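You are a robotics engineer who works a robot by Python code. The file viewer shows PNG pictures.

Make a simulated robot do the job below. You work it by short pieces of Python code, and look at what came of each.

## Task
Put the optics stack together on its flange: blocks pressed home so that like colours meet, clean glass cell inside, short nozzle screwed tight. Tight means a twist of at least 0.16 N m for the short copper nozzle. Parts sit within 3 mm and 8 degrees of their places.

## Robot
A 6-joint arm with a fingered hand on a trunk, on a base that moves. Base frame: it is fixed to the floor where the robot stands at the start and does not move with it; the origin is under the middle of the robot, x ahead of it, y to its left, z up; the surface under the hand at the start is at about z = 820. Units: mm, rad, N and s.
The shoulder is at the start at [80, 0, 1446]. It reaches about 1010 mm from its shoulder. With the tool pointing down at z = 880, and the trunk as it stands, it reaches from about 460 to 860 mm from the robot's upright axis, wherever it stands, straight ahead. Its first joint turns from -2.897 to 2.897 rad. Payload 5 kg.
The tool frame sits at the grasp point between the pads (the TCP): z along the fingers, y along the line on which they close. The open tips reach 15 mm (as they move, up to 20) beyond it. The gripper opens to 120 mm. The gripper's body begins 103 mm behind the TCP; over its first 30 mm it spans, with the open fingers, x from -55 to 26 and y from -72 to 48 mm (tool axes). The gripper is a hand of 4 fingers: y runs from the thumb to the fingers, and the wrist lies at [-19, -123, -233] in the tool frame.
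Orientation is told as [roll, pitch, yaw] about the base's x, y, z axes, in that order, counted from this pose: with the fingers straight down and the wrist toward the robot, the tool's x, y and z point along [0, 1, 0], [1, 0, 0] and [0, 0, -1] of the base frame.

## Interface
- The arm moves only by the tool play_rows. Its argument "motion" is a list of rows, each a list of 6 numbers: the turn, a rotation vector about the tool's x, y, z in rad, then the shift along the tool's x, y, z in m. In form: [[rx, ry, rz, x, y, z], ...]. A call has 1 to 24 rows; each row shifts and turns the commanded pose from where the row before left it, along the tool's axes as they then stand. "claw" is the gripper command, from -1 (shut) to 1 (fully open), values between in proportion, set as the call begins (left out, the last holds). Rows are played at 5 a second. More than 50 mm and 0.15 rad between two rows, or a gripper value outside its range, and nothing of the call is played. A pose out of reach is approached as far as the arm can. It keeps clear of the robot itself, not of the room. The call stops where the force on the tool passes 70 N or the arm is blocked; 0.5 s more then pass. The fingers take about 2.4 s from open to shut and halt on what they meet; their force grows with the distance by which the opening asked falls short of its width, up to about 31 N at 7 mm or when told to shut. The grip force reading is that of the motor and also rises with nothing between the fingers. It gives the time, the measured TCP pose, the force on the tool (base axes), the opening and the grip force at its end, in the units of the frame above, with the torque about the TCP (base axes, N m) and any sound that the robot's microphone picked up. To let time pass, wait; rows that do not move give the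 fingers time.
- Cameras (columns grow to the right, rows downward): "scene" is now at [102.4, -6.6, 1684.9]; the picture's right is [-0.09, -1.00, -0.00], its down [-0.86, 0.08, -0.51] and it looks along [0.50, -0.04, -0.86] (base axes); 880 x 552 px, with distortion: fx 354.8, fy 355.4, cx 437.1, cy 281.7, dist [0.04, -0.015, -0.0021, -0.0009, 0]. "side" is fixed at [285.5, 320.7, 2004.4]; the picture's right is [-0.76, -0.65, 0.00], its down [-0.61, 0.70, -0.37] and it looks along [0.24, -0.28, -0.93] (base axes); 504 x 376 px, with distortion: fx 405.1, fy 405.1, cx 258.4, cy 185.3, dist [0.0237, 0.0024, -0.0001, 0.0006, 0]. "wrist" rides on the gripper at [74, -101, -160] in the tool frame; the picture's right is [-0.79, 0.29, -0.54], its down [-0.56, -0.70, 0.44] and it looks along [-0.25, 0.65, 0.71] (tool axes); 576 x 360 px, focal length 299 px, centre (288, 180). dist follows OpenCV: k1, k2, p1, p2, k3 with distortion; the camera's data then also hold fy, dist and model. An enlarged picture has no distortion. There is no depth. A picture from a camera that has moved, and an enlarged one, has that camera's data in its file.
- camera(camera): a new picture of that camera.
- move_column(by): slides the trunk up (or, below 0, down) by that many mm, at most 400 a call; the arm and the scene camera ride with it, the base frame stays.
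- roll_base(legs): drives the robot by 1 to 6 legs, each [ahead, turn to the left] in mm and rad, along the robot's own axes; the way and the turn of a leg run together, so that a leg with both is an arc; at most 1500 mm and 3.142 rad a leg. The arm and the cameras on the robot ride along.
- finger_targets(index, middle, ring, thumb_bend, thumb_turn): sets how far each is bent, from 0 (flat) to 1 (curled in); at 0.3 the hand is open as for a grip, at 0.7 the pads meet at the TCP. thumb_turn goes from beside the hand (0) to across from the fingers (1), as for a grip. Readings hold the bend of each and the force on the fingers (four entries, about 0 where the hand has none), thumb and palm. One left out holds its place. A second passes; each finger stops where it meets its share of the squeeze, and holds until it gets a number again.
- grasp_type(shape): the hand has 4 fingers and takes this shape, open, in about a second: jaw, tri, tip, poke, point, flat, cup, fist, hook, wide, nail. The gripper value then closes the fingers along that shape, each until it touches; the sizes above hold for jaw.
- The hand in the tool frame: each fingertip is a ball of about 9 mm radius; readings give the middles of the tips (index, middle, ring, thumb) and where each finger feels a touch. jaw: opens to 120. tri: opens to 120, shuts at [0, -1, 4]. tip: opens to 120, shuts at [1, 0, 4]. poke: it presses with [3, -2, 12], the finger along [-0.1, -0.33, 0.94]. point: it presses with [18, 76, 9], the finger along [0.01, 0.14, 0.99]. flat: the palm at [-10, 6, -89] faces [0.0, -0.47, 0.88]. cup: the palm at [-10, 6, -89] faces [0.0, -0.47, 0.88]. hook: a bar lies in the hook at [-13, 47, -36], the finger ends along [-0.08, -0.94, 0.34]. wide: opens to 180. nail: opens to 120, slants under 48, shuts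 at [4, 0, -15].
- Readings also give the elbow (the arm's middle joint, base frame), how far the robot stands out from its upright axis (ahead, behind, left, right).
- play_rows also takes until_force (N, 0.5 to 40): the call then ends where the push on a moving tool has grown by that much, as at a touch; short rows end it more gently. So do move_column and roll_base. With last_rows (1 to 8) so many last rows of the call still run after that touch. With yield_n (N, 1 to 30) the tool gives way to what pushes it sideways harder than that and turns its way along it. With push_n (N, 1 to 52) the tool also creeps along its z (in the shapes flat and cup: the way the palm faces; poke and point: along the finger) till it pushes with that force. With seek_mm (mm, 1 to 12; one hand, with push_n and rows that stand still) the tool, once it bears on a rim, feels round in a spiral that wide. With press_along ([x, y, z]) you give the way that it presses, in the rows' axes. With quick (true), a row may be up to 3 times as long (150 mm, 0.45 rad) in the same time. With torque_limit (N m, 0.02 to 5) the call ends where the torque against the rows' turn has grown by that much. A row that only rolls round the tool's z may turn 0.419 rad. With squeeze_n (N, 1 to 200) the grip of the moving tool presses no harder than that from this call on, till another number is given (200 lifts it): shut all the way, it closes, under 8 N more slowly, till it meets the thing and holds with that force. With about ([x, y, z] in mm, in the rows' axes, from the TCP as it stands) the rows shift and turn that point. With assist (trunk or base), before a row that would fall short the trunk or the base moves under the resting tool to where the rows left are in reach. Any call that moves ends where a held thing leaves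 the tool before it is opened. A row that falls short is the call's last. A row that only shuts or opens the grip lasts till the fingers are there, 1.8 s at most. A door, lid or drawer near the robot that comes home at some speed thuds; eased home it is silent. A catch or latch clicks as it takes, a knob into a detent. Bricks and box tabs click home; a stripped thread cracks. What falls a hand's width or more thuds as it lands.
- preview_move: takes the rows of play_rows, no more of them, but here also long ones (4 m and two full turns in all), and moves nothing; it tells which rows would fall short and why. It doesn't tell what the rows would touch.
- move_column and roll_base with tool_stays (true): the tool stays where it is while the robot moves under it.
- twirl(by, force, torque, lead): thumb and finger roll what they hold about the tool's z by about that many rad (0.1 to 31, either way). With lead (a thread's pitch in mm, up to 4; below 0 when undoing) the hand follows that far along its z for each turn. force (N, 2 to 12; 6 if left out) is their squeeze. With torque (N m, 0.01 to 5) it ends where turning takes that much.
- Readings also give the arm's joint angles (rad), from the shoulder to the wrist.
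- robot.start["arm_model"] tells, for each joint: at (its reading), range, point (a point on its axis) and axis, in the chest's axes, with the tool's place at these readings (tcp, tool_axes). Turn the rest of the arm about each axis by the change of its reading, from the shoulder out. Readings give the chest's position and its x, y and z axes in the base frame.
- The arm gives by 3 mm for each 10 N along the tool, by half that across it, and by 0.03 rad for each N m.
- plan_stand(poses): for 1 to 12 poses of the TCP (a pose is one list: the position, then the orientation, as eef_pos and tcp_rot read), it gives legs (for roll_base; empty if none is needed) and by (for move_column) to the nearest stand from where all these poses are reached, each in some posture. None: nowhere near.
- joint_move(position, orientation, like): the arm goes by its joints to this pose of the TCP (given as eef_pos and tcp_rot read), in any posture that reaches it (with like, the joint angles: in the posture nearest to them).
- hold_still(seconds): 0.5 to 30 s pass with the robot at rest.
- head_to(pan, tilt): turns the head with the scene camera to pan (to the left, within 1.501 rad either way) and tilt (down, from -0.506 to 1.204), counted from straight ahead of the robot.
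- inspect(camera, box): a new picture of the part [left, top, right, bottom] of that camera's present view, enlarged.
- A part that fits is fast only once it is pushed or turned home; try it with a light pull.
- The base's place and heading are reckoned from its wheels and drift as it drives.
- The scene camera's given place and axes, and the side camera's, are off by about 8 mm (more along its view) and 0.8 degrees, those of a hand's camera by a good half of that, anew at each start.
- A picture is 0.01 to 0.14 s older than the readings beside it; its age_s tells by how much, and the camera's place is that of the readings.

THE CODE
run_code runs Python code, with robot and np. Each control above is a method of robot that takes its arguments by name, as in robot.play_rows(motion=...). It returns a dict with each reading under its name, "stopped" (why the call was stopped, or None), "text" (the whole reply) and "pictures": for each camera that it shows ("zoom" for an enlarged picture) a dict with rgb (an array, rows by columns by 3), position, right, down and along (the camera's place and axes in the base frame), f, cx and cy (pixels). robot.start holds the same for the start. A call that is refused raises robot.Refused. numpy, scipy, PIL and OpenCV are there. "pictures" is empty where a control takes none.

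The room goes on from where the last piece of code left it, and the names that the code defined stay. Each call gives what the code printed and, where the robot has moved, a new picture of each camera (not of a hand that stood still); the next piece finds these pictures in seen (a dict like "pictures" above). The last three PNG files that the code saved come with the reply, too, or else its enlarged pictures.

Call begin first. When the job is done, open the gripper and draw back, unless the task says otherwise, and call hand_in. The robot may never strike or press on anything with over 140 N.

Request:
begin()

```text
The code runs in /workdir/runs/start0.
clock: 0.0
eef_pos: [589.0, -405.4, 1147.5]
tcp_rot: [-0.002, -0.002, 0.001]
contact_force: [0.3, 0.6, 0.1]
torque: [0.01, 0.01, -0.02]
finger_gap: 119.7
grip_force: 0.0
shape: jaw
bend: [0.3, 0.3, 0.3, 0.3, 0.97]
finger forces: [0.0, 0.0, 0.0, 0.0, 0.0, 0.0]
fingertips: [[7.6, 68.3, 4.0], [-13.9, 69.0, 5.0], [-35.2, 68.3, 0.6], [-0.3, -69.1, 2.1]]
joint angles: [0.833, 0.74, 0.0, 1.604, 0.48, -1.841, -0.583]
elbow: [283.1, -225.7, 1172.1]
trunk travel left (down, up): [-725.0, 115.0]
robot x, y, heading: [-2.8, 0.4, 0.001]
stands out: [681.0, 296.0, 338.0, 478.0]
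chest position: [0.4, 0.3, 1446.4]
chest axes: [[1.0, 0.0, -0.0001], [0.0, 1.0, 0.0002], [0.0001, -0.0002, 1.0]]
head pan, tilt: [-0.087, 1.038]
at 0 s; pictures: scene, wrist, side
```

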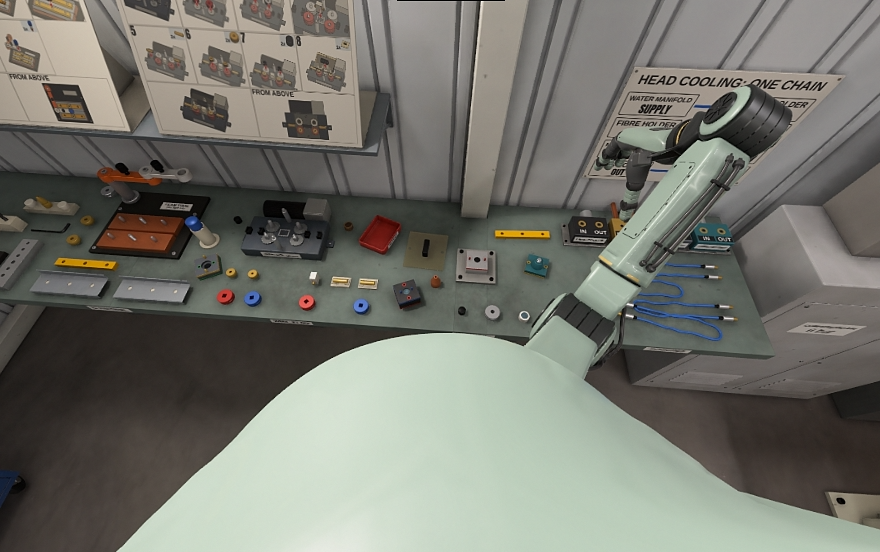

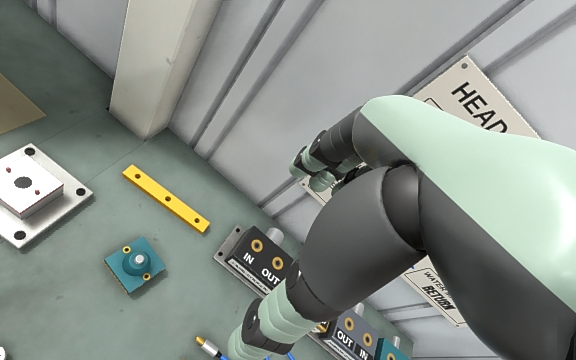

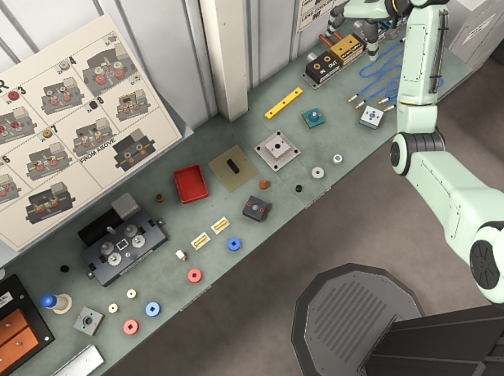

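```python
from PIL import Image
import pprint
print(robot.start.keys())
pprint.pprint(robot.start['arm_model'])
def sv(r,name,key=None):
    p=r['pictures']
    k=key or list(p.keys())[0]
    Image.fromarray(p[k]['rgb']).save(name)
    return p[k]
r=robot.inspect(camera='scene',box=[380,220,580,340]); z1=sv(r,'a.png'); print({k:v for k,v in z1.items() if k!='rgb'}, z1['rgb'].shape)
r=robot.inspect(camera='side',box=[230,90,400,230]); z2=sv(r,'b.png')
r=robot.inspect(camera='wrist',box=[0,120,220,320]); z3=sv(r,'c.png')
print(r['text'])
```

```text
dict_keys(['stopped', 'text', 'clock', 'eef_pos', 'tcp_rot', 'contact_force', 'torque', 'finger_gap', 'grip_force', 'shape', 'bend', 'finger forces', 'fingertips', 'joint angles', 'elbow', 'trunk travel left (down, up)', 'robot x, y, heading', 'stands out', 'chest position', 'chest axes', 'head pan, tilt', 'pictures', 'arm_model'])
{'at': [0.8327, 0.73932, 0.0, 1.60326, 0.47979, -1.8408, -0.58277],
 'axis': [[0.0001, -0.0002, -1.0],
          [-0.7398, -0.6729, 0.0],
          [0.0, 0.0, 0.0],
          [-0.7398, -0.6729, 0.0],
          [0.4822, -0.5301, 0.6975],
          [-0.4396, -0.8351, -0.3307],
          [0.6017, -0.0004, -0.7988]],
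 'point': [[79.9, 0.2, 105.1],
           [79.9, 0.2, 0.1],
           [135.2, -60.7, -90.2],
           [283.7, -223.9, -274.6],
           [354.3, -301.5, -226.5],
           [465.8, -424.0, -65.3],
           [507.9, -424.1, -121.2]],
 'range': [[-2.86234, 2.86234],
           [-1.15192, 2.16421],
           [0.0, 0.0],
           [0.03491, 2.56563],
           [-2.86234, 2.86234],
           [-2.00713, 2.00713],
           [-3.00197, 3.00197]],
 'slides': [False, False, False, False, False, False, False],
 'tcp': [588.6, -404.7, -298.3],
 'tool_axes': [[0.0001, 1.0, -0.0005],
               [1.0, -0.0001, -0.0002],
               [-0.0002, -0.0005, -1.0]]}
{'position': array([ 102.4,   -6.6, 1684.9]), 'right': array([-8.720e-02, -9.962e-01, -1.000e-04]), 'down': array([-0.8587,  0.0752, -0.5069]), 'along': array([ 0.5049, -0.0441, -0.862 ]), 'f': 1567.6, 'cx': 251.7, 'cy': 281.1, 'age_s': 0.037} (548, 880, 3)
1.80 times; it has an f, cx and cy of its own
at 0 s; pictures: a.png, b.png, c.png
```

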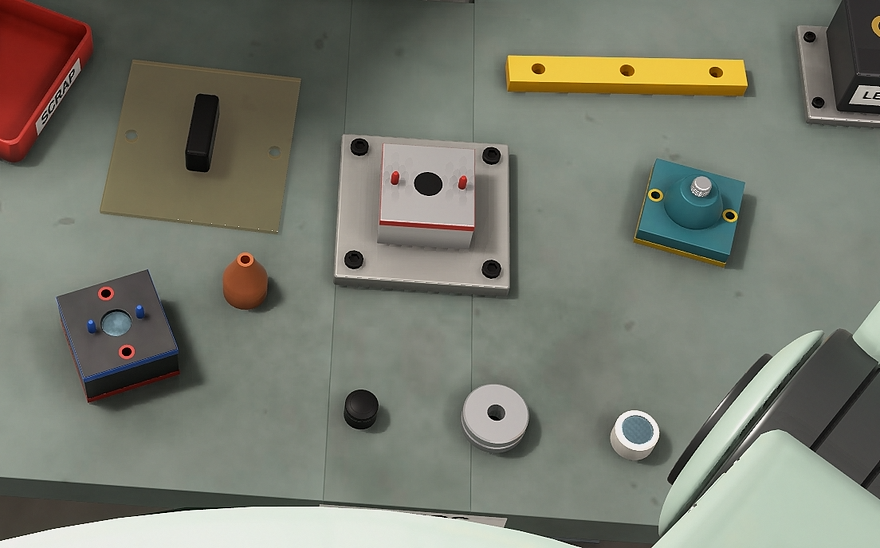

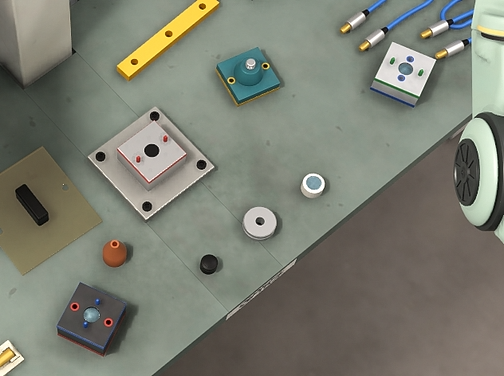

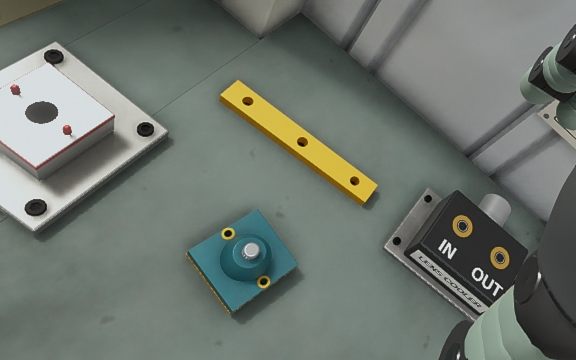

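```python
r=robot.inspect(camera='scene',box=[170,190,400,330]); z1=sv(r,'a.png')
r=robot.inspect(camera='side',box=[50,230,200,350]); z2=sv(r,'b.png')
r=robot.inspect(camera='side',box=[330,70,420,140]); z3=sv(r,'c.png')
```

```text
at 0 s; pictures: a.png, b.png, c.png
```

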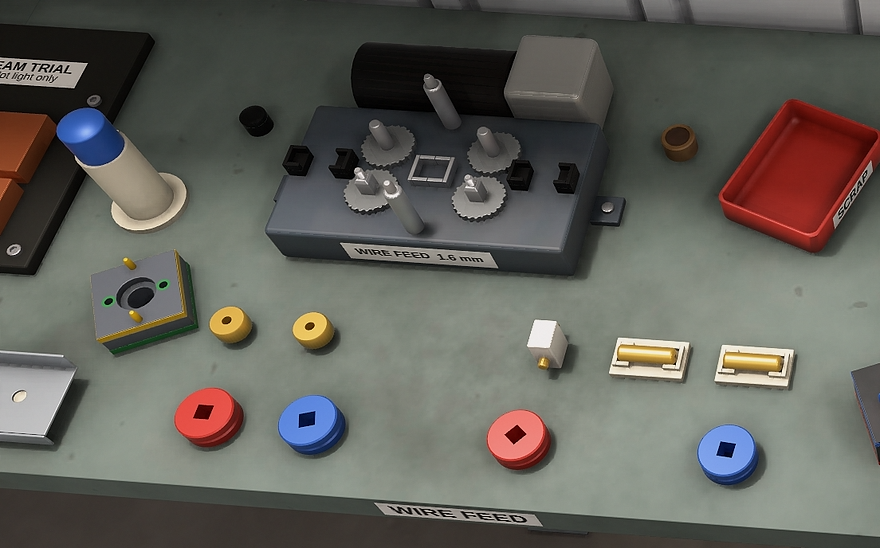

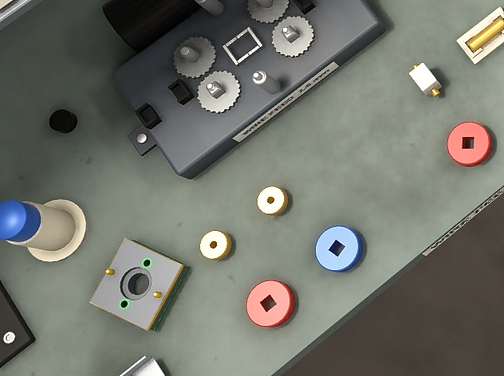

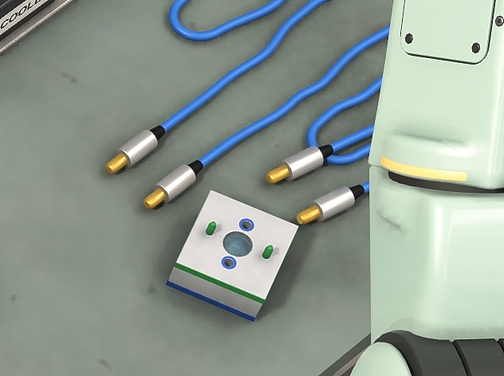

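```python
r=robot.inspect(camera='scene',box=[0,150,230,320]); z1=sv(r,'a.png')
r=robot.inspect(camera='scene',box=[320,205,470,320]); z2=sv(r,'b.png')
r=robot.inspect(camera='scene',box=[550,180,790,370]); z3=sv(r,'c.png')
```

```text
at 0 s; pictures: a.png, b.png, c.png
```

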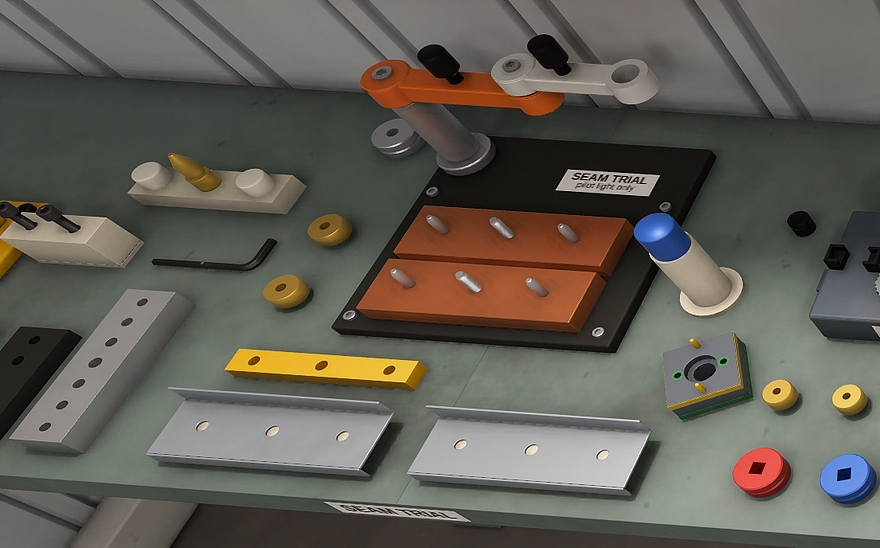

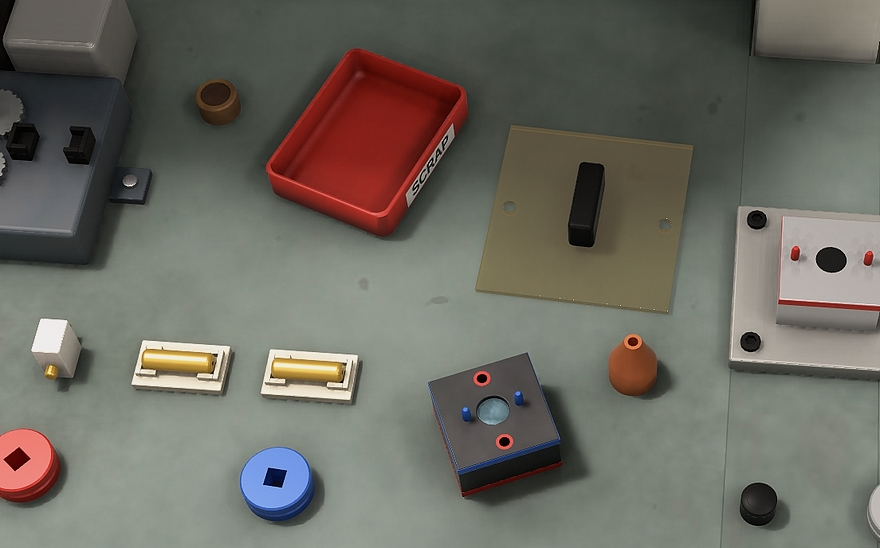

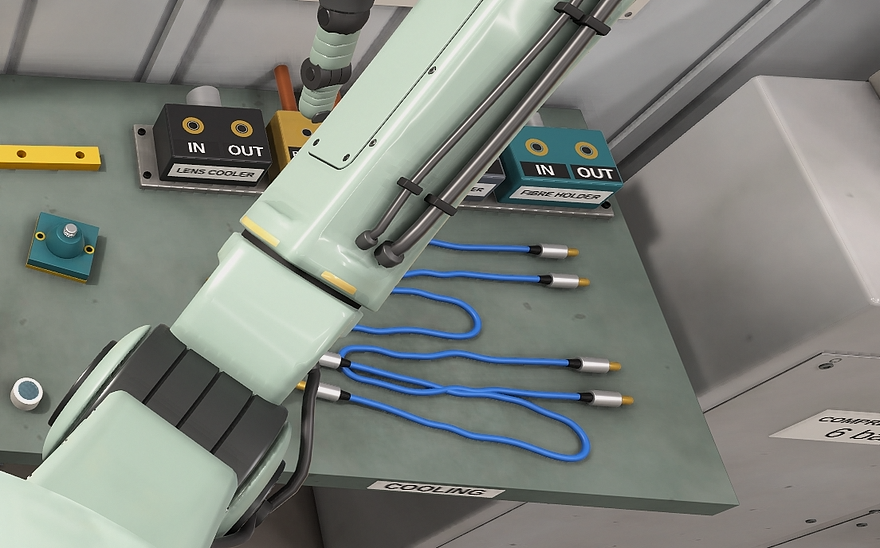

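```python
r=robot.head_to(pan=0.0,tilt=0.35); print(r['text']); print(r['pictures'].keys())
r=robot.camera(camera='scene'); sv(r,'a.png')
r=robot.head_to(pan=0.9,tilt=0.65)
r=robot.camera(camera='scene'); sv(r,'b.png')
r=robot.head_to(pan=-0.9,tilt=0.65)
r=robot.camera(camera='scene'); sv(r,'c.png')
r=robot.head_to(pan=0.0,tilt=1.0)
```

```text
clock: 1.5
eef_pos: [589.0, -405.4, 1147.5]
tcp_rot: [-0.002, -0.002, 0.001]
contact_force: [-0.6, 0.8, -0.1]
torque: [0.01, 0.03, -0.01]
finger_gap: 119.7
grip_force: 0.0
shape: jaw
bend: [0.3, 0.3, 0.3, 0.3, 0.97]
finger forces: [0.1, 0.1, 0.1, 0.1, 0.0, 0.0]
fingertips: [[7.6, 68.3, 4.0], [-13.9, 69.0, 5.0], [-35.2, 68.3, 0.6], [-0.3, -69.1, 2.1]]
joint angles: [0.833, 0.74, 0.0, 1.604, 0.48, -1.841, -0.583]
elbow: [283.1, -225.7, 1172.1]
trunk travel left (down, up): [-725.0, 115.0]
robot x, y, heading: [-2.8, 0.4, 0.001]
stands out: [681.0, 296.0, 338.0, 478.0]
chest position: [0.4, 0.3, 1446.4]
chest axes: [[1.0, 0.0, -0.0001], [0.0, 1.0, 0.0002], [0.0001, -0.0002, 1.0]]
head pan, tilt: [0.0, 0.351]
dict_keys([])
at 7 s; pictures: scene, wrist, side, a.png, b.png, c.png
```

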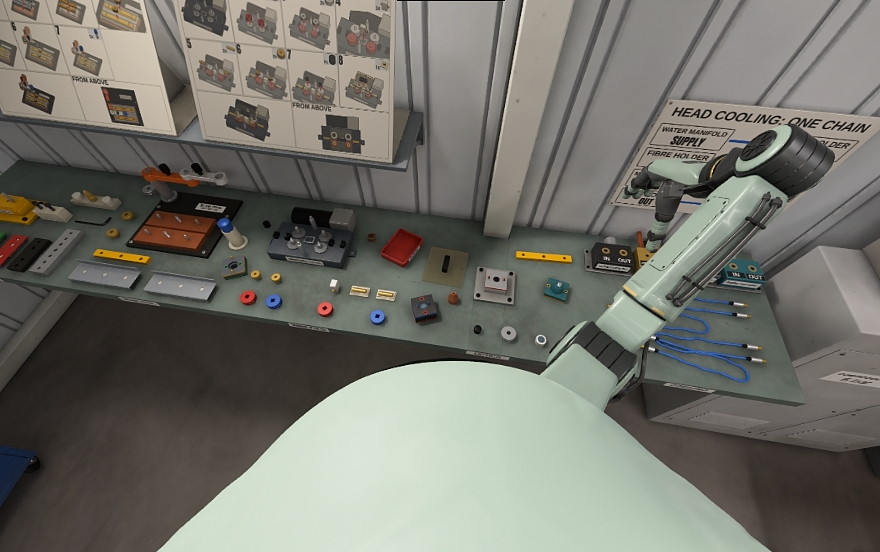

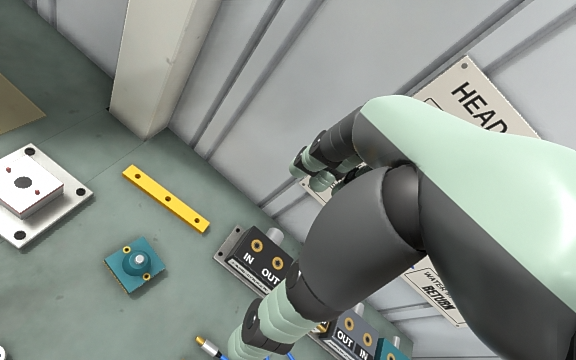

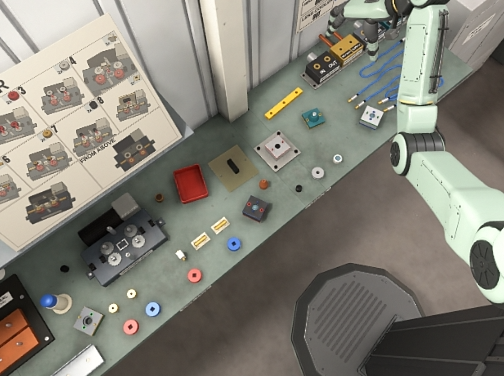

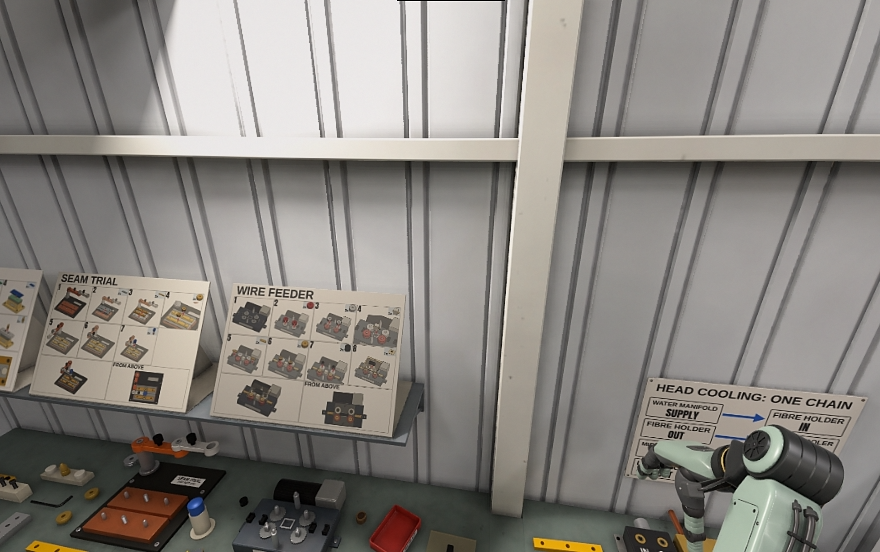

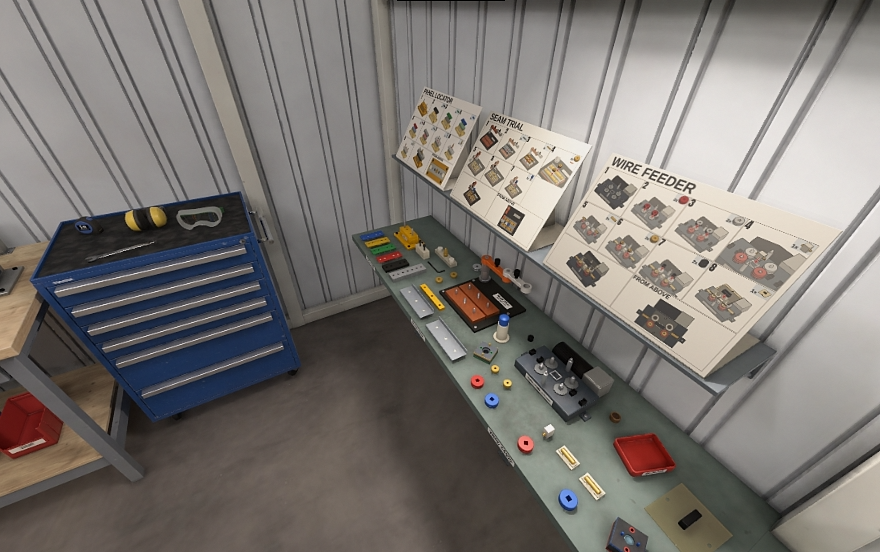

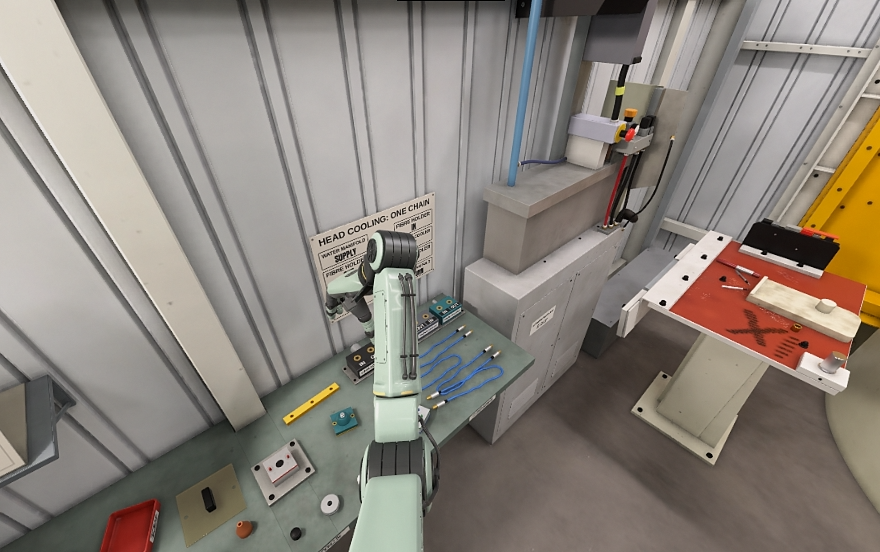

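```python
import cv2, time
from scipy.spatial.transform import Rotation as Rot
np.set_printoptions(precision=3,suppress=True,linewidth=150)
def meta(p): return {k:v for k,v in p.items() if k!='rgb'}
for k in seen: print(k,meta(seen[k]))
def Kd(p):
    K=np.array([[p['f'],0,p['cx']],[0,p.get('fy',p['f']),p['cy']],[0,0,1.]])
    d=np.array(p.get('dist',[0,0,0,0,0]),float)
    return K,d
def Rc(p): return np.array([p['right'],p['down'],p['along']],float).T
def ray(p,u,v):
    K,d=Kd(p)
    n=cv2.undistortPoints(np.array([[[u,v]]],float),K,d)[0,0]
    w=Rc(p)@np.array([n[0],n[1],1.]); return np.array(p['position'],float),w/np.linalg.norm(w)
def onz(p,u,v,z):
    o,w=ray(p,u,v); return o+w*(z-o[2])/w[2]
def proj(p,X):
    K,d=Kd(p); X=np.atleast_2d(np.array(X,float))
    Xc=(X-np.array(p['position']))@Rc(p)
    uv,_=cv2.projectPoints(Xc,np.zeros(3),np.zeros(3),K,d); return uv[:,0,:]
def tri(obs):
    A=np.zeros((3,3));b=np.zeros(3);rs=[]
    for p,u,v in obs:
        o,w=ray(p,u,v);M=np.eye(3)-np.outer(w,w);A+=M;b+=M@o;rs.append((o,M))
    X=np.linalg.solve(A,b); return X,[np.linalg.norm(M@(X-o)) for o,M in rs]
def zoom(cam,box,name):
    r=robot.inspect(camera=cam,box=[int(b) for b in box]); return sv(r,name)
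z1=zoom('side',[305,10,395,90],'a.png')
z2=zoom('side',[235,120,335,220],'b.png')
z3=zoom('scene',[400,250,560,370],'c.png')
```

```text
scene {'position': array([ 105.5,   -0.3, 1687.9]), 'right': array([-0.001, -1.   , -0.   ]), 'down': array([-0.841,  0.001, -0.541]), 'along': array([ 0.541, -0.   , -0.841]), 'f': 354.8, 'cx': 437.1, 'cy': 281.7, 'fy': 355.4, 'dist': array([ 0.04 , -0.015, -0.002, -0.001,  0.   ]), 'model': 'radial', 'age_s': 0.028}
wrist {'position': array([ 488.5, -330.1, 1306.6]), 'right': array([ 0.289, -0.791,  0.54 ]), 'down': array([-0.701, -0.559, -0.443]), 'along': array([ 0.652, -0.25 , -0.716]), 'f': 299.3, 'cx': 288.0, 'cy': 180.0, 'age_s': 0.034}
side {'position': array([ 285.5,  320.7, 2004.4]), 'right': array([-0.758, -0.652,  0.   ]), 'down': array([-0.606,  0.704, -0.37 ]), 'along': array([ 0.241, -0.28 , -0.929]), 'f': 405.1, 'cx': 258.4, 'cy': 185.3, 'fy': 405.1, 'dist': array([ 0.024,  0.002, -0.   ,  0.001,  0.   ]), 'model': 'radial', 'age_s': 0.043}
at 7 s; pictures: a.png, b.png, c.png
```

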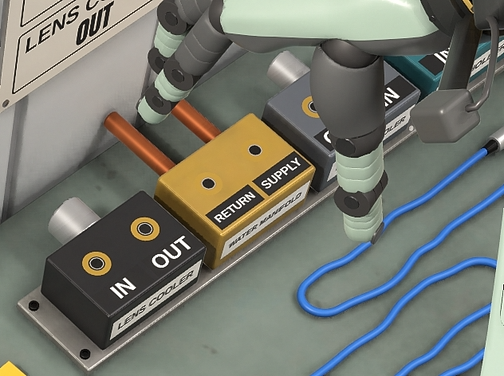

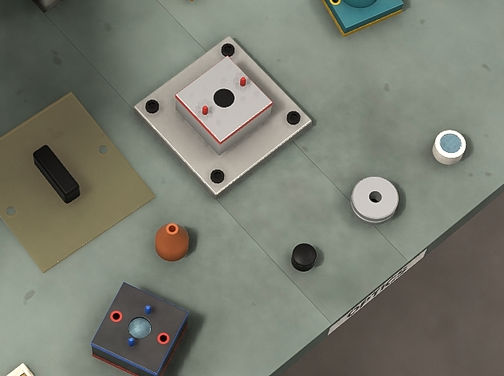

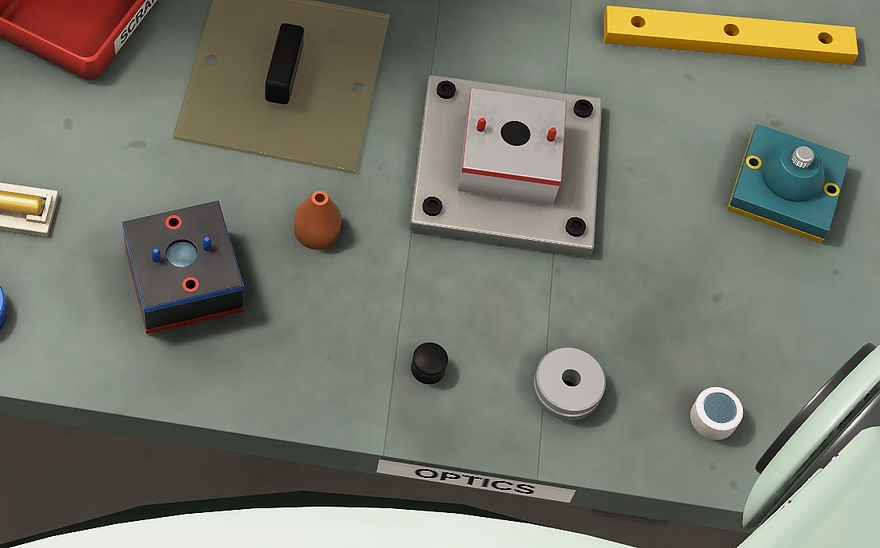

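```python
pairs={'fl_pinL':((481,120),(205,107)),'fl_pinR':((552,130),(243,78)),'fl_c':((515,133),(224,98)),
'bolt1':((446,89),(152,106)),'bolt2':((583,108),(227,49)),'bolt3':((576,226),(293,118)),'bolt4':((432,205),(217,176)),
'noz':((319,198),(172,229)),'dk_h1':((174,222),(116,316)),'dk_h2':((191,285),(164,338)),'cell':((720,407),(451,142)),'roll':((571,377),(375,197)),
'dk_c1':((219,201),(124,283)),'dk_c2':((243,287),(188,314))}
for k,(a,b) in pairs.items():
    X,e=tri([(z3,*a),(z2,*b)]); print(k,X,np.round(e,1))
s=seen['scene'];sd=seen['side']
for k,a,b in [('grey',(235,265),(87,321)),('teal',(557,287),(314,116))]:
    print(k,tri([(s,*a),(sd,*b)]))
print('white',onz(sd,372,114,850))
```

```text
fl_pinL [ 618.283 -132.055  910.988] [5.3 5.3]
fl_pinR [ 611.636 -172.081  910.939] [5.1 5.1]
fl_c [ 614.459 -152.009  902.871] [5.6 5.6]
bolt1 [ 662.279 -118.08   878.119] [5.8 5.8]
bolt2 [ 649.119 -199.596  877.677] [5.3 5.3]
bolt3 [ 567.296 -186.018  877.316] [5.9 5.9]
bolt4 [ 581.446 -104.71   877.013] [5.8 5.8]
noz [573.724 -38.599 897.82 ] [5.7 5.7]
dk_h1 [561.172  43.149 892.182] [5.8 5.8]
dk_h2 [521.454  32.705 891.91 ] [5.6 5.6]
cell [ 454.36  -250.248  881.59 ] [4.9 4.9]
roll [ 472.621 -172.951  878.369] [5.7 5.7]
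dk_c1 [574.499  18.271 892.383] [6.2 6.2]
dk_c2 [520.898   4.599 889.695] [6.2 6.2]
grey (array([674.762, 561.194, 878.29 ]), [np.float64(7.267955689106228), np.float64(7.267955689106115)])
teal (array([ 596.319, -311.241,  894.561]), [np.float64(4.019249395855817), np.float64(4.019249395855893)])
white [ 466.8   -461.988  850.   ]
at 7 s; pictures: none, as the robot has not moved
```

```python
R0=np.array([[0,1,0],[1,0,0],[0,0,-1.]]).T
def Rof(rpy): return Rot.from_euler('xyz',rpy).as_matrix()@R0
def rpyof(R): return Rot.from_matrix(R@R0.T).as_euler('xyz')
S={'r':r}
def upd(r):
    if 'eef_pos' in r: S['r']=r
    return r
def pose(): 
    r=S['r']; return np.array(r['eef_pos'],float),Rof(r['tcp_rot'])
def brief(r=None):
    r=r or S['r']
    print('t',r['clock'],'pos',r['eef_pos'],'rot',r['tcp_rot'],'F',r['contact_force'],'T',r['torque'],'gap',r['finger_gap'],'grip',r['grip_force'],'ff',r['finger forces'],'stop',r['stopped'])
def mkrows(p0,Ra,p1,Rb,step=40,astep=0.12,nmin=1):
    rv=Rot.from_matrix(Ra.T@Rb).as_rotvec()
    n=int(max(nmin,np.ceil(np.linalg.norm(p1-p0)/step),np.ceil(np.linalg.norm(rv)/astep)))
    rows=[];Rk=Ra.copy();dR=Rot.from_rotvec(rv/n).as_matrix()
    for i in range(n):
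        rows.append([*(rv/n),*(Rk.T@((p1-p0)/n)/1000)]);Rk=Rk@dR
    return [[float(x) for x in q] for q in rows]
def play(rows,**kw):
    for i in range(0,len(rows),24):
        r=upd(robot.play_rows(motion=rows[i:i+24],**kw))
        if r['stopped']: break
    return r
def goto(p,rpy=None,step=40,astep=0.12,quiet=False,**kw):
    p0,Ra=pose(); Rb=Ra if rpy is None else Rof(rpy)
    r=play(mkrows(p0,Ra,np.array(p,float),Rb,step,astep),**kw)
    if not quiet: brief(r)
    return r
upd(robot.hold_still(seconds=0.5)); brief()
p0,Ra=pose()
rows=mkrows(p0,Ra,np.array([560,-300,1100.]),Rof([0,0,0]))
print(robot.preview_move(motion=rows)['text'])
r=goto([560,-300,1100],[0,0,0]); print(r['text'])
```

```text
t 7.4 pos [589.0, -405.4, 1147.5] rot [-0.002, -0.002, 0.001] F [-0.3, -0.4, -0.6] T [0.02, -0.02, -0.03] gap 119.7 grip 0.1 ff [0.0, 0.1, 0.1, 0.0, 0.1, 0.0] stop None
every row is in reach
fingertips at the last pose, as now bent (base frame): [[628.0, -291.0, 1096.0], [629.0, -313.0, 1095.0], [629.0, -335.0, 1100.0], [491.0, -299.0, 1098.0]]
t 8.4 pos [560.9, -301.1, 1099.0] rot [-0.004, -0.002, 0.0] F [-0.3, 0.8, 0.0] T [-0.02, 0.01, -0.03] gap 119.7 grip 0.0 ff [0.0, 0.0, 0.0, 0.0, 0.0, 0.1] stop None
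clock: 8.4
eef_pos: [560.9, -301.1, 1099.0]
tcp_rot: [-0.004, -0.002, 0.0]
contact_force: [-0.3, 0.8, 0.0]
torque: [-0.02, 0.01, -0.03]
finger_gap: 119.7
grip_force: 0.0
shape: jaw
bend: [0.3, 0.3, 0.3, 0.3, 0.97]
finger forces: [0.0, 0.0, 0.0, 0.0, 0.0, 0.1]
fingertips: [[7.6, 68.3, 4.0], [-13.9, 69.0, 5.0], [-35.2, 68.3, 0.6], [-0.3, -69.1, 2.1]]
joint angles: [0.73, 0.487, 0.0, 1.929, 0.431, -1.871, -0.483]
elbow: [247.7, -150.9, 1103.9]
joints allow a turn about the tool's z of: [1.396, -0.524]
trunk travel left (down, up): [-725.0, 115.0]
robot x, y, heading: [-2.8, 0.4, 0.001]
stands out: [653.0, 296.0, 338.0, 372.0]
chest position: [0.7, 0.3, 1445.3]
chest axes: [[1.0, -0.0001, 0.0001], [0.0001, 1.0, -0.0004], [-0.0001, 0.0004, 1.0]]
head pan, tilt: [0.0, 0.998]
at 8 s; pictures: scene, wrist, side
```

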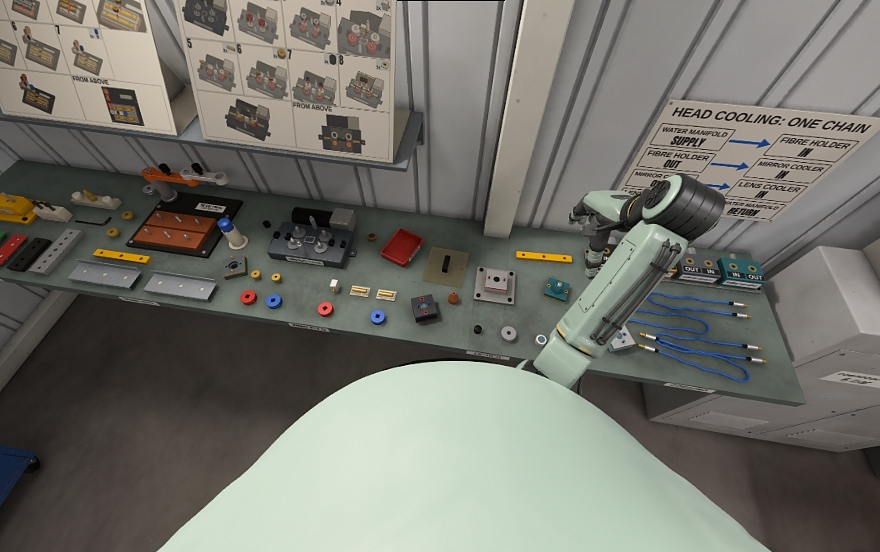

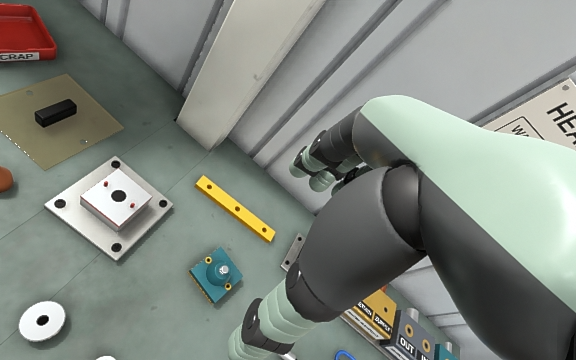

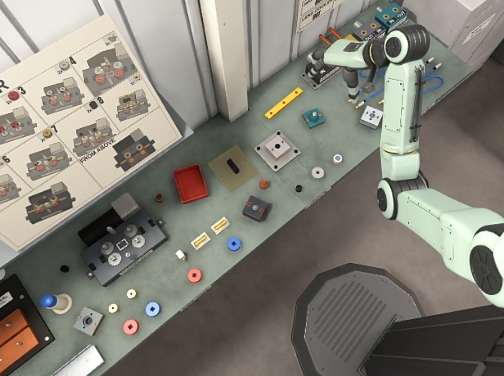

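```python
from scipy.optimize import least_squares
AM=robot.start['arm_model']
ax=np.array(AM['axis']);pt=np.array(AM['point']);q_at=np.array(AM['at']);rng=np.array(AM['range'])
def fk(q,pts=False):
    R=np.eye(3);t=np.zeros(3);P=[]
    for i in range(7):
        P.append(R@pt[i]+t)
        if i==2: continue
        Ri=Rot.from_rotvec(ax[i]/np.linalg.norm(ax[i])*(q[i]-q_at[i])).as_matrix()
        t=t+R@(pt[i]-Ri@pt[i]);R=R@Ri
    p=R@np.array(AM['tcp'])+t;Rt=R@np.array(AM['tool_axes']).T
    return (p,Rt,np.array(P)) if pts else (p,Rt)
def chest(r=None):
    r=r or S['r']; return np.array(r['chest position']),np.array(r['chest axes']).T
idx=[0,1,3,4,5,6]
def ik(p,R,q0=None,cp=None,cR=None):
    c,C=chest()
    if cp is not None: c=np.array(cp,float)
    if cR is not None: C=cR
    pl=C.T@(np.array(p,float)-c);Rl=C.T@R
    q0=np.array(S['r']['joint angles'] if q0 is None else q0,float)
    def f(x):
        q=np.zeros(7);q[idx]=x;a,B=fk(q)
        return np.r_[(a-pl)/200,Rot.from_matrix(B@Rl.T).as_rotvec()]
    s=least_squares(f,np.clip(q0[idx],rng[idx,0]+1e-3,rng[idx,1]-1e-3),bounds=(rng[idx,0],rng[idx,1]))
    q=np.zeros(7);q[idx]=s.x
    return q,np.linalg.norm(s.fun)
c,C=chest();p,R=fk(S['r']['joint angles']);print(C@p+c,rpyof(C@R))
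for P in [(640,-150,880),(640,-150,960),(570,30,850),(470,-460,850)]:
    print(P)
    for yaw in [-1.6,-1.2,-.8,-.4,0,.4,.8,1.2,1.6]:
        q,e=ik(P,Rof([0,0,yaw])); pp=fk(q,True)[2]+c
        print('  ',yaw,q,round(e,3),'elbow',pp[3].round(),'wrist',pp[5].round())
```

```text
[ 561.193 -301.076 1099.795] [-0.004 -0.003 -0.003]
(640, -150, 880)
   -1.6 [ 0.049  0.424  0.     1.326 -0.652 -1.702  1.446] 0.0 elbow [ 283.  -10. 1090.] wrist [ 624.  -26. 1113.]
   -1.2 [ 0.086  0.305  0.     1.508 -0.571 -1.505  1.061] 0.0 elbow [ 239.  -13. 1069.] wrist [ 577.  -42. 1113.]
   -0.8 [ 0.163  0.225  0.     1.623 -0.378 -1.321  0.631] 0.0 elbow [ 207.  -20. 1057.] wrist [ 540.  -75. 1113.]
   -0.4 [ 0.268  0.198  0.     1.66  -0.084 -1.217  0.135] 0.0 elbow [ 194.  -31. 1054.] wrist [ 519. -120. 1113.]
   0 [ 0.371  0.231  0.     1.615  0.233 -1.242 -0.377] 0.0 elbow [ 202.  -47. 1058.] wrist [ 517. -169. 1113.]
   0.4 [ 0.444  0.316  0.     1.493  0.478 -1.369 -0.835] 0.0 elbow [ 228.  -70. 1070.] wrist [ 534. -216. 1113.]
   0.8 [ 0.477  0.437  0.     1.305  0.615 -1.535 -1.233] 0.0 elbow [ 265.  -95. 1093.] wrist [ 568. -251. 1113.]
   1.2 [ 0.472  0.583  0.     1.059  0.648 -1.689 -1.608] 0.0 elbow [ 309. -116. 1127.] wrist [ 614. -271. 1113.]
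   1.6 [ 0.438  0.753  0.     0.749  0.583 -1.788 -1.993] 0.0 elbow [ 358. -129. 1175.] wrist [ 663. -272. 1113.]
(640, -150, 960)
   -1.6 [ 0.049  0.46   0.     1.505 -0.681 -1.871  1.31 ] 0.0 elbow [ 296.  -10. 1098.] wrist [ 624.  -26. 1193.]
   -1.2 [ 0.086  0.352  0.     1.679 -0.574 -1.688  0.944] 0.0 elbow [ 257.  -15. 1077.] wrist [ 577.  -42. 1193.]
   -0.8 [ 0.163  0.278  0.     1.791 -0.366 -1.527  0.55 ] 0.0 elbow [ 227.  -24. 1065.] wrist [ 540.  -75. 1193.]
   -0.4 [ 0.268  0.253  0.     1.827 -0.08  -1.439  0.116] 0.0 elbow [ 215.  -36. 1061.] wrist [ 519. -120. 1193.]
   0 [ 0.371  0.283  0.     1.783  0.222 -1.457 -0.327] 0.0 elbow [ 221.  -54. 1065.] wrist [ 517. -169. 1193.]
   0.4 [ 0.444  0.362  0.     1.664  0.467 -1.563 -0.736] 0.0 elbow [ 243.  -77. 1078.] wrist [ 534. -216. 1193.]
   0.8 [ 0.477  0.472  0.     1.485  0.621 -1.711 -1.109] 0.0 elbow [ 276. -100. 1100.] wrist [ 568. -251. 1193.]
   1.2 [ 0.472  0.6    0.     1.265  0.676 -1.865 -1.469] 0.0 elbow [ 314. -119. 1131.] wrist [ 614. -271. 1193.]
   1.6 [ 0.438  0.735  0.     1.017  0.631 -1.994 -1.842] 0.0 elbow [ 354. -127. 1169.] wrist [ 663. -272. 1193.]
(570, 30, 850)
   -1.6 [-0.313  0.296  0.     1.434 -0.642 -1.903  1.751] 0.0 elbow [ 229.   48. 1067.] wrist [ 554.  154. 1083.]
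   -1.2 [-0.311  0.172  0.     1.607 -0.65  -1.7    1.398] 0.0 elbow [ 183.   33. 1051.] wrist [ 507.  138. 1083.]
   -0.8 [-0.262  0.062  0.     1.744 -0.556 -1.471  1.022] 0.0 elbow [ 142.   17. 1042.] wrist [ 470.  105. 1083.]
   -0.4 [-0.161 -0.011  0.     1.827 -0.341 -1.266  0.571] 0.0 elbow [ 114.    6. 1038.] wrist [ 449.   60. 1083.]
   0 [-0.028 -0.027  0.     1.845 -0.018 -1.172  0.03 ] 0.0 elbow [ 108.    1. 1037.] wrist [ 447.   11. 1083.]
   0.4 [ 0.094  0.019  0.     1.794  0.307 -1.242 -0.508] 0.0 elbow [ 127.   -4. 1039.] wrist [ 464.  -36. 1083.]
   0.8 [ 0.171  0.112  0.     1.683  0.527 -1.416 -0.951] 0.0 elbow [ 163.  -14. 1045.] wrist [ 498.  -71. 1083.]
   1.2 [ 0.196  0.231  0.     1.526  0.636 -1.616 -1.32 ] 0.0 elbow [ 209.  -25. 1058.] wrist [ 544.  -91. 1083.]
   1.6 [ 0.179  0.357  0.     1.342  0.65  -1.799 -1.659] 0.0 elbow [ 256.  -31. 1078.] wrist [ 593.  -92. 1083.]
(470, -460, 850)
   -1.6 [ 0.734  0.31   0.     1.412 -0.495 -1.303  0.896] 0.0 elbow [ 200. -107. 1070.] wrist [ 454. -336. 1083.]
   -1.2 [ 0.824  0.253  0.     1.495 -0.245 -1.148  0.408] 0.0 elbow [ 175. -102. 1061.] wrist [ 407. -352. 1083.]
   -0.8 [ 0.926  0.257  0.     1.489  0.085 -1.106 -0.139] 0.0 elbow [ 165. -112. 1062.] wrist [ 370. -385. 1083.]
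   -0.4 [ 1.013  0.322  0.     1.395  0.382 -1.192 -0.659] 0.0 elbow [ 168. -140. 1071.] wrist [ 349. -430. 1083.]
   0 [ 1.064  0.436  0.     1.219  0.57  -1.345 -1.106] 0.0 elbow [ 181. -180. 1093.] wrist [ 347. -479. 1083.]
   0.4 [ 1.076  0.59   0.     0.959  0.645 -1.497 -1.508] 0.0 elbow [ 203. -227. 1129.] wrist [ 364. -526. 1083.]
   0.8 [ 1.056  0.811  0.     0.544  0.616 -1.566 -1.926] 0.0 elbow [ 239. -280. 1193.] wrist [ 398. -561. 1083.]
   1.2 [ 1.012  0.987  0.     0.208  0.501 -1.554 -2.309] 0.076 elbow [ 272. -306. 1253.] wrist [ 432. -561. 1092.]
   1.6 [ 0.954  1.003  0.     0.208  0.342 -1.642 -2.603] 0.15 elbow [ 291. -296. 1259.] wrist [ 467. -545. 1103.]
at 8 s; pictures: none, as the robot has not moved
```

```python
import pickle
w=seen['wrist']
F={'b_a':onz(w,116,164,832),'b_b':onz(w,165,203,832),'b_c':onz(w,116,247,832),'b_d':onz(w,60,203,832),'fc':onz(w,118,196,858),
   'roll':onz(w,42,320,832),'y1':onz(w,209,187,830),'y2':onz(w,237,209,830),'y3':onz(w,264,231,830),'t1':onz(w,209,259,835),'t2':onz(w,228,287,835)}
for k in F: print(k,F[k])
def tiles(cam,nx,ny,W,H,xr=None):
    out=[]
    x0,x1,y0,y1=xr or (0,W,0,H)
    for j in range(ny):
        for i in range(nx):
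            b=[x0+(x1-x0)*i/nx-10,y0+(y1-y0)*j/ny-8,x0+(x1-x0)*(i+1)/nx+10,y0+(y1-y0)*(j+1)/ny+8]
            b=[max(0,b[0]),max(0,b[1]),min(W,b[2]),min(H,b[3])]
            out.append(robot.inspect(camera=cam,box=[int(x) for x in b])['pictures']['zoom'])
    return out
views=[]
def grab():
    r=upd(robot.hold_still(seconds=0.5))
    full=robot.camera(camera='wrist')['pictures']['wrist']
    v={'r':{k:r[k] for k in r if k!='pictures'},'full':full,'tiles':tiles('wrist',2,3,576,360,(0,300,0,360))}
    views.append(v);return v
t=time.time()
grab()
for P,o in [([540,-250,1000],[0,0,0]),([560,-330,980],[0,0,0.5]),([560,-200,980],[0,0,-0.6]),([600,-150,1000],[0,0,-1.1]),([500,-150,980],[0,0,0.0])]:
    goto(P,o); grab()
print(time.time()-t)
def sheet(ims,nc,name,scale=1):
    h=max(i.shape[0] for i in ims);w=max(i.shape[1] for i in ims);nr=(len(ims)+nc-1)//nc
    A=np.zeros((h*nr,w*nc,3),np.uint8)
    for k,i in enumerate(ims): A[(k//nc)*h:(k//nc)*h+i.shape[0],(k%nc)*w:(k%nc)*w+i.shape[1]]=i
    if scale!=1: A=cv2.resize(A,None,fx=scale,fy=scale,interpolation=cv2.INTER_AREA if scale<1 else cv2.INTER_CUBIC)
    Image.fromarray(A).save(name)
sheet([v['full']['rgb'] for v in views],2,'a.png')
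```

```text
b_a [ 686.418 -128.828  832.   ]
b_b [ 674.157 -214.994  832.   ]
b_c [ 587.666 -198.729  832.   ]
b_d [ 601.873 -114.734  832.   ]
fc [ 635.716 -163.64   858.   ]
roll [ 489.31  -185.348  832.   ]
y1 [ 740.479 -256.355  830.   ]
y2 [ 734.039 -315.472  830.   ]
y3 [ 726.228 -375.546  830.   ]
t1 [ 633.121 -311.787  835.   ]
t2 [ 611.323 -355.78   835.   ]
t 9.8 pos [539.0, -248.9, 1000.7] rot [-0.003, -0.001, 0.001] F [0.0, -0.9, 0.2] T [0.02, -0.01, 0.04] gap 119.7 grip 0.0 ff [0.1, 0.0, 0.0, 0.0, 0.0, 0.0] stop None
t 11.8 pos [559.7, -329.7, 979.2] rot [0.012, -0.004, 0.502] F [-0.2, 0.1, -0.2] T [0.01, -0.03, 0.01] gap 119.7 grip 0.0 ff [0.0, 0.0, 0.0, 0.1, 0.0, 0.0] stop None
t 14.7 pos [559.2, -199.2, 980.1] rot [-0.004, -0.004, -0.603] F [-0.1, -1.0, 0.3] T [0.02, 0.02, -0.01] gap 119.7 grip 0.1 ff [0.1, 0.0, 0.0, 0.0, 0.1, 0.0] stop None
t 16.6 pos [601.4, -150.5, 1001.6] rot [0.001, 0.005, -1.103] F [0.1, -0.2, 0.4] T [0.01, -0.02, 0.05] gap 119.7 grip 0.1 ff [0.1, 0.0, 0.0, 0.0, 0.0, 0.0] stop None
t 19.4 pos [500.9, -149.0, 979.3] rot [-0.007, -0.007, 0.001] F [-0.3, 1.1, 0.4] T [0.0, 0.04, -0.03] gap 119.7 grip 0.0 ff [0.0, 0.1, 0.1, 0.1, 0.0, 0.1] stop None
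36.003885984420776
at 20 s; pictures: scene, wrist, side, a.png
```

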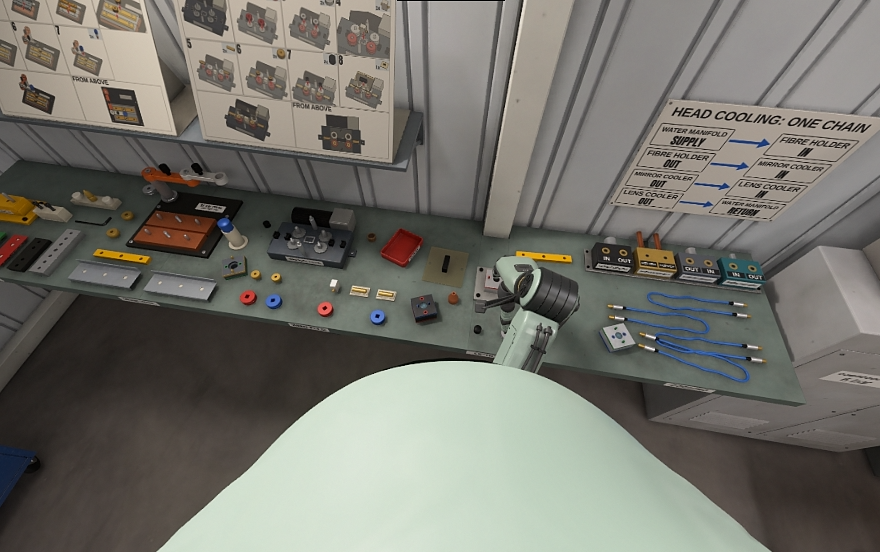

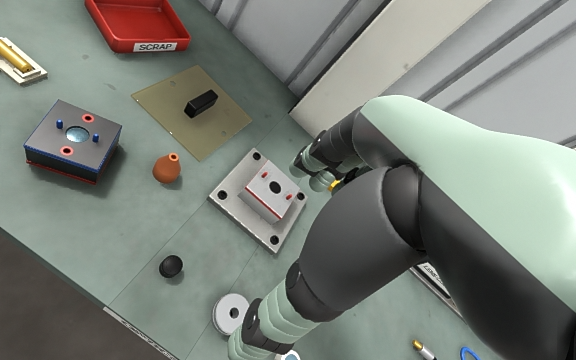

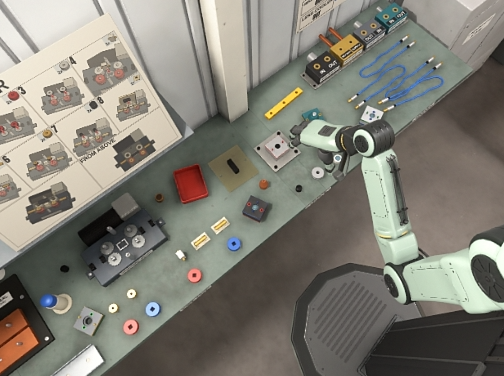

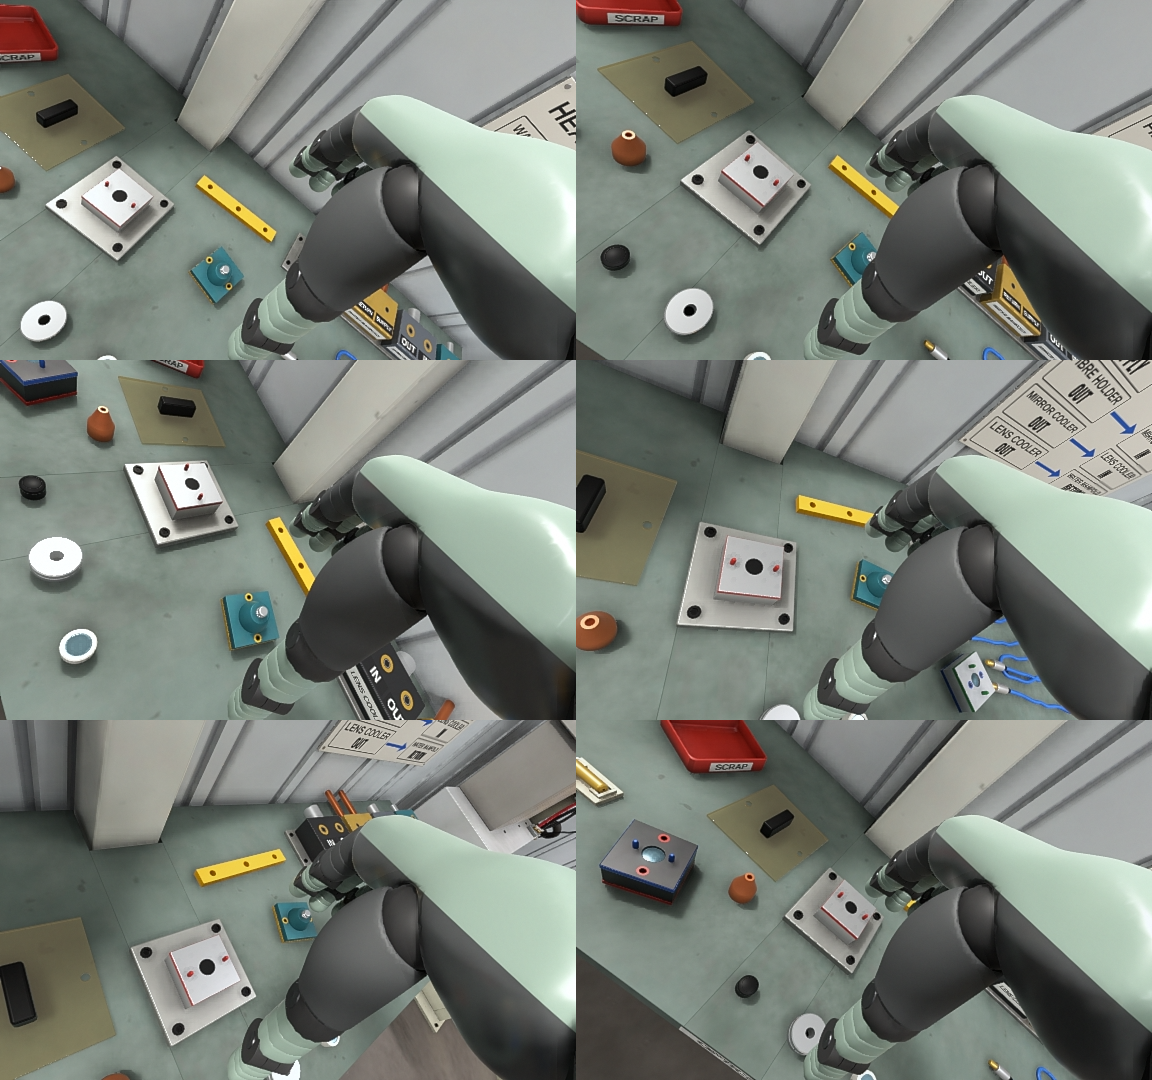

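```python
for P,o in [([560,-70,990],[0,0,-0.3]),([560,-200,990],[0.35,0.0,-0.2]),([540,-230,990],[0,0.3,-0.1]),([560,-260,1000],[-0.3,-0.25,0.0]),([500,-400,990],[0,0,-0.3]),([480,-520,990],[0,0,-0.5])]:
    q,e=ik(P,Rof(o)); print(q,e)
    if e<0.01: goto(P,o); grab()
sheet([v['full']['rgb'] for v in views[6:]],2,'a.png')
```

```text
[ 0.141  0.077  0.     2.163 -0.096 -1.6    0.125] 1.0630368880306398e-09
t 21.1 pos [556.3, -71.2, 992.4] rot [-0.002, -0.002, -0.302] F [0.9, -0.3, 0.8] T [0.02, -0.03, 0.0] gap 119.7 grip 0.0 ff [0.0, 0.0, 0.0, 0.0, 0.1, 0.0] stop None
[ 0.674  0.217  0.     1.903  0.546 -1.612 -0.188] 1.6441261531684593e-15
t 23.3 pos [560.4, -201.1, 987.7] rot [0.353, 0.004, -0.2] F [0.7, -0.7, -0.4] T [0.01, 0.0, 0.03] gap 119.7 grip 0.1 ff [0.0, 0.0, 0.0, 0.0, 0.0, 0.0] stop None
[ 0.538  0.36   0.     1.843  0.152 -1.884 -0.368] 1.9697329056175677e-12
t 25.1 pos [539.9, -228.4, 988.6] rot [0.002, 0.303, -0.1] F [-0.6, -0.6, 0.4] T [0.0, -0.01, -0.02] gap 119.7 grip 0.0 ff [0.0, 0.0, 0.0, 0.0, 0.0, 0.1] stop None
[ 0.601  0.059  0.     2.074  0.26  -1.227 -0.636] 5.835438582273295e-10
t 27.3 pos [562.1, -260.0, 1000.7] rot [-0.301, -0.25, -0.003] F [0.2, 1.1, 1.5] T [0.01, -0.01, -0.01] gap 119.7 grip 0.0 ff [0.0, 0.0, 0.0, 0.1, 0.0, 0.0] stop None
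[ 0.908  0.349  0.     1.775  0.351 -1.571 -0.508] 1.0288910971866468e-10
t 29.1 pos [500.5, -398.9, 987.7] rot [-0.005, -0.003, -0.296] F [0.3, 0.7, -0.2] T [-0.01, 0.02, 0.04] gap 119.8 grip 0.0 ff [0.1, 0.0, 0.1, 0.1, 0.1, 0.0] stop None
[ 1.037  0.51   0.     1.512  0.315 -1.453 -0.482] 2.3673513842464456e-15
t 31.0 pos [477.9, -520.6, 994.4] rot [0.001, 0.0, -0.5] F [-0.4, -0.3, 0.4] T [-0.01, 0.0, 0.0] gap 119.8 grip 0.1 ff [0.1, 0.0, 0.0, 0.0, 0.0, 0.1] stop None
at 32 s; pictures: scene, wrist, side, a.png
```

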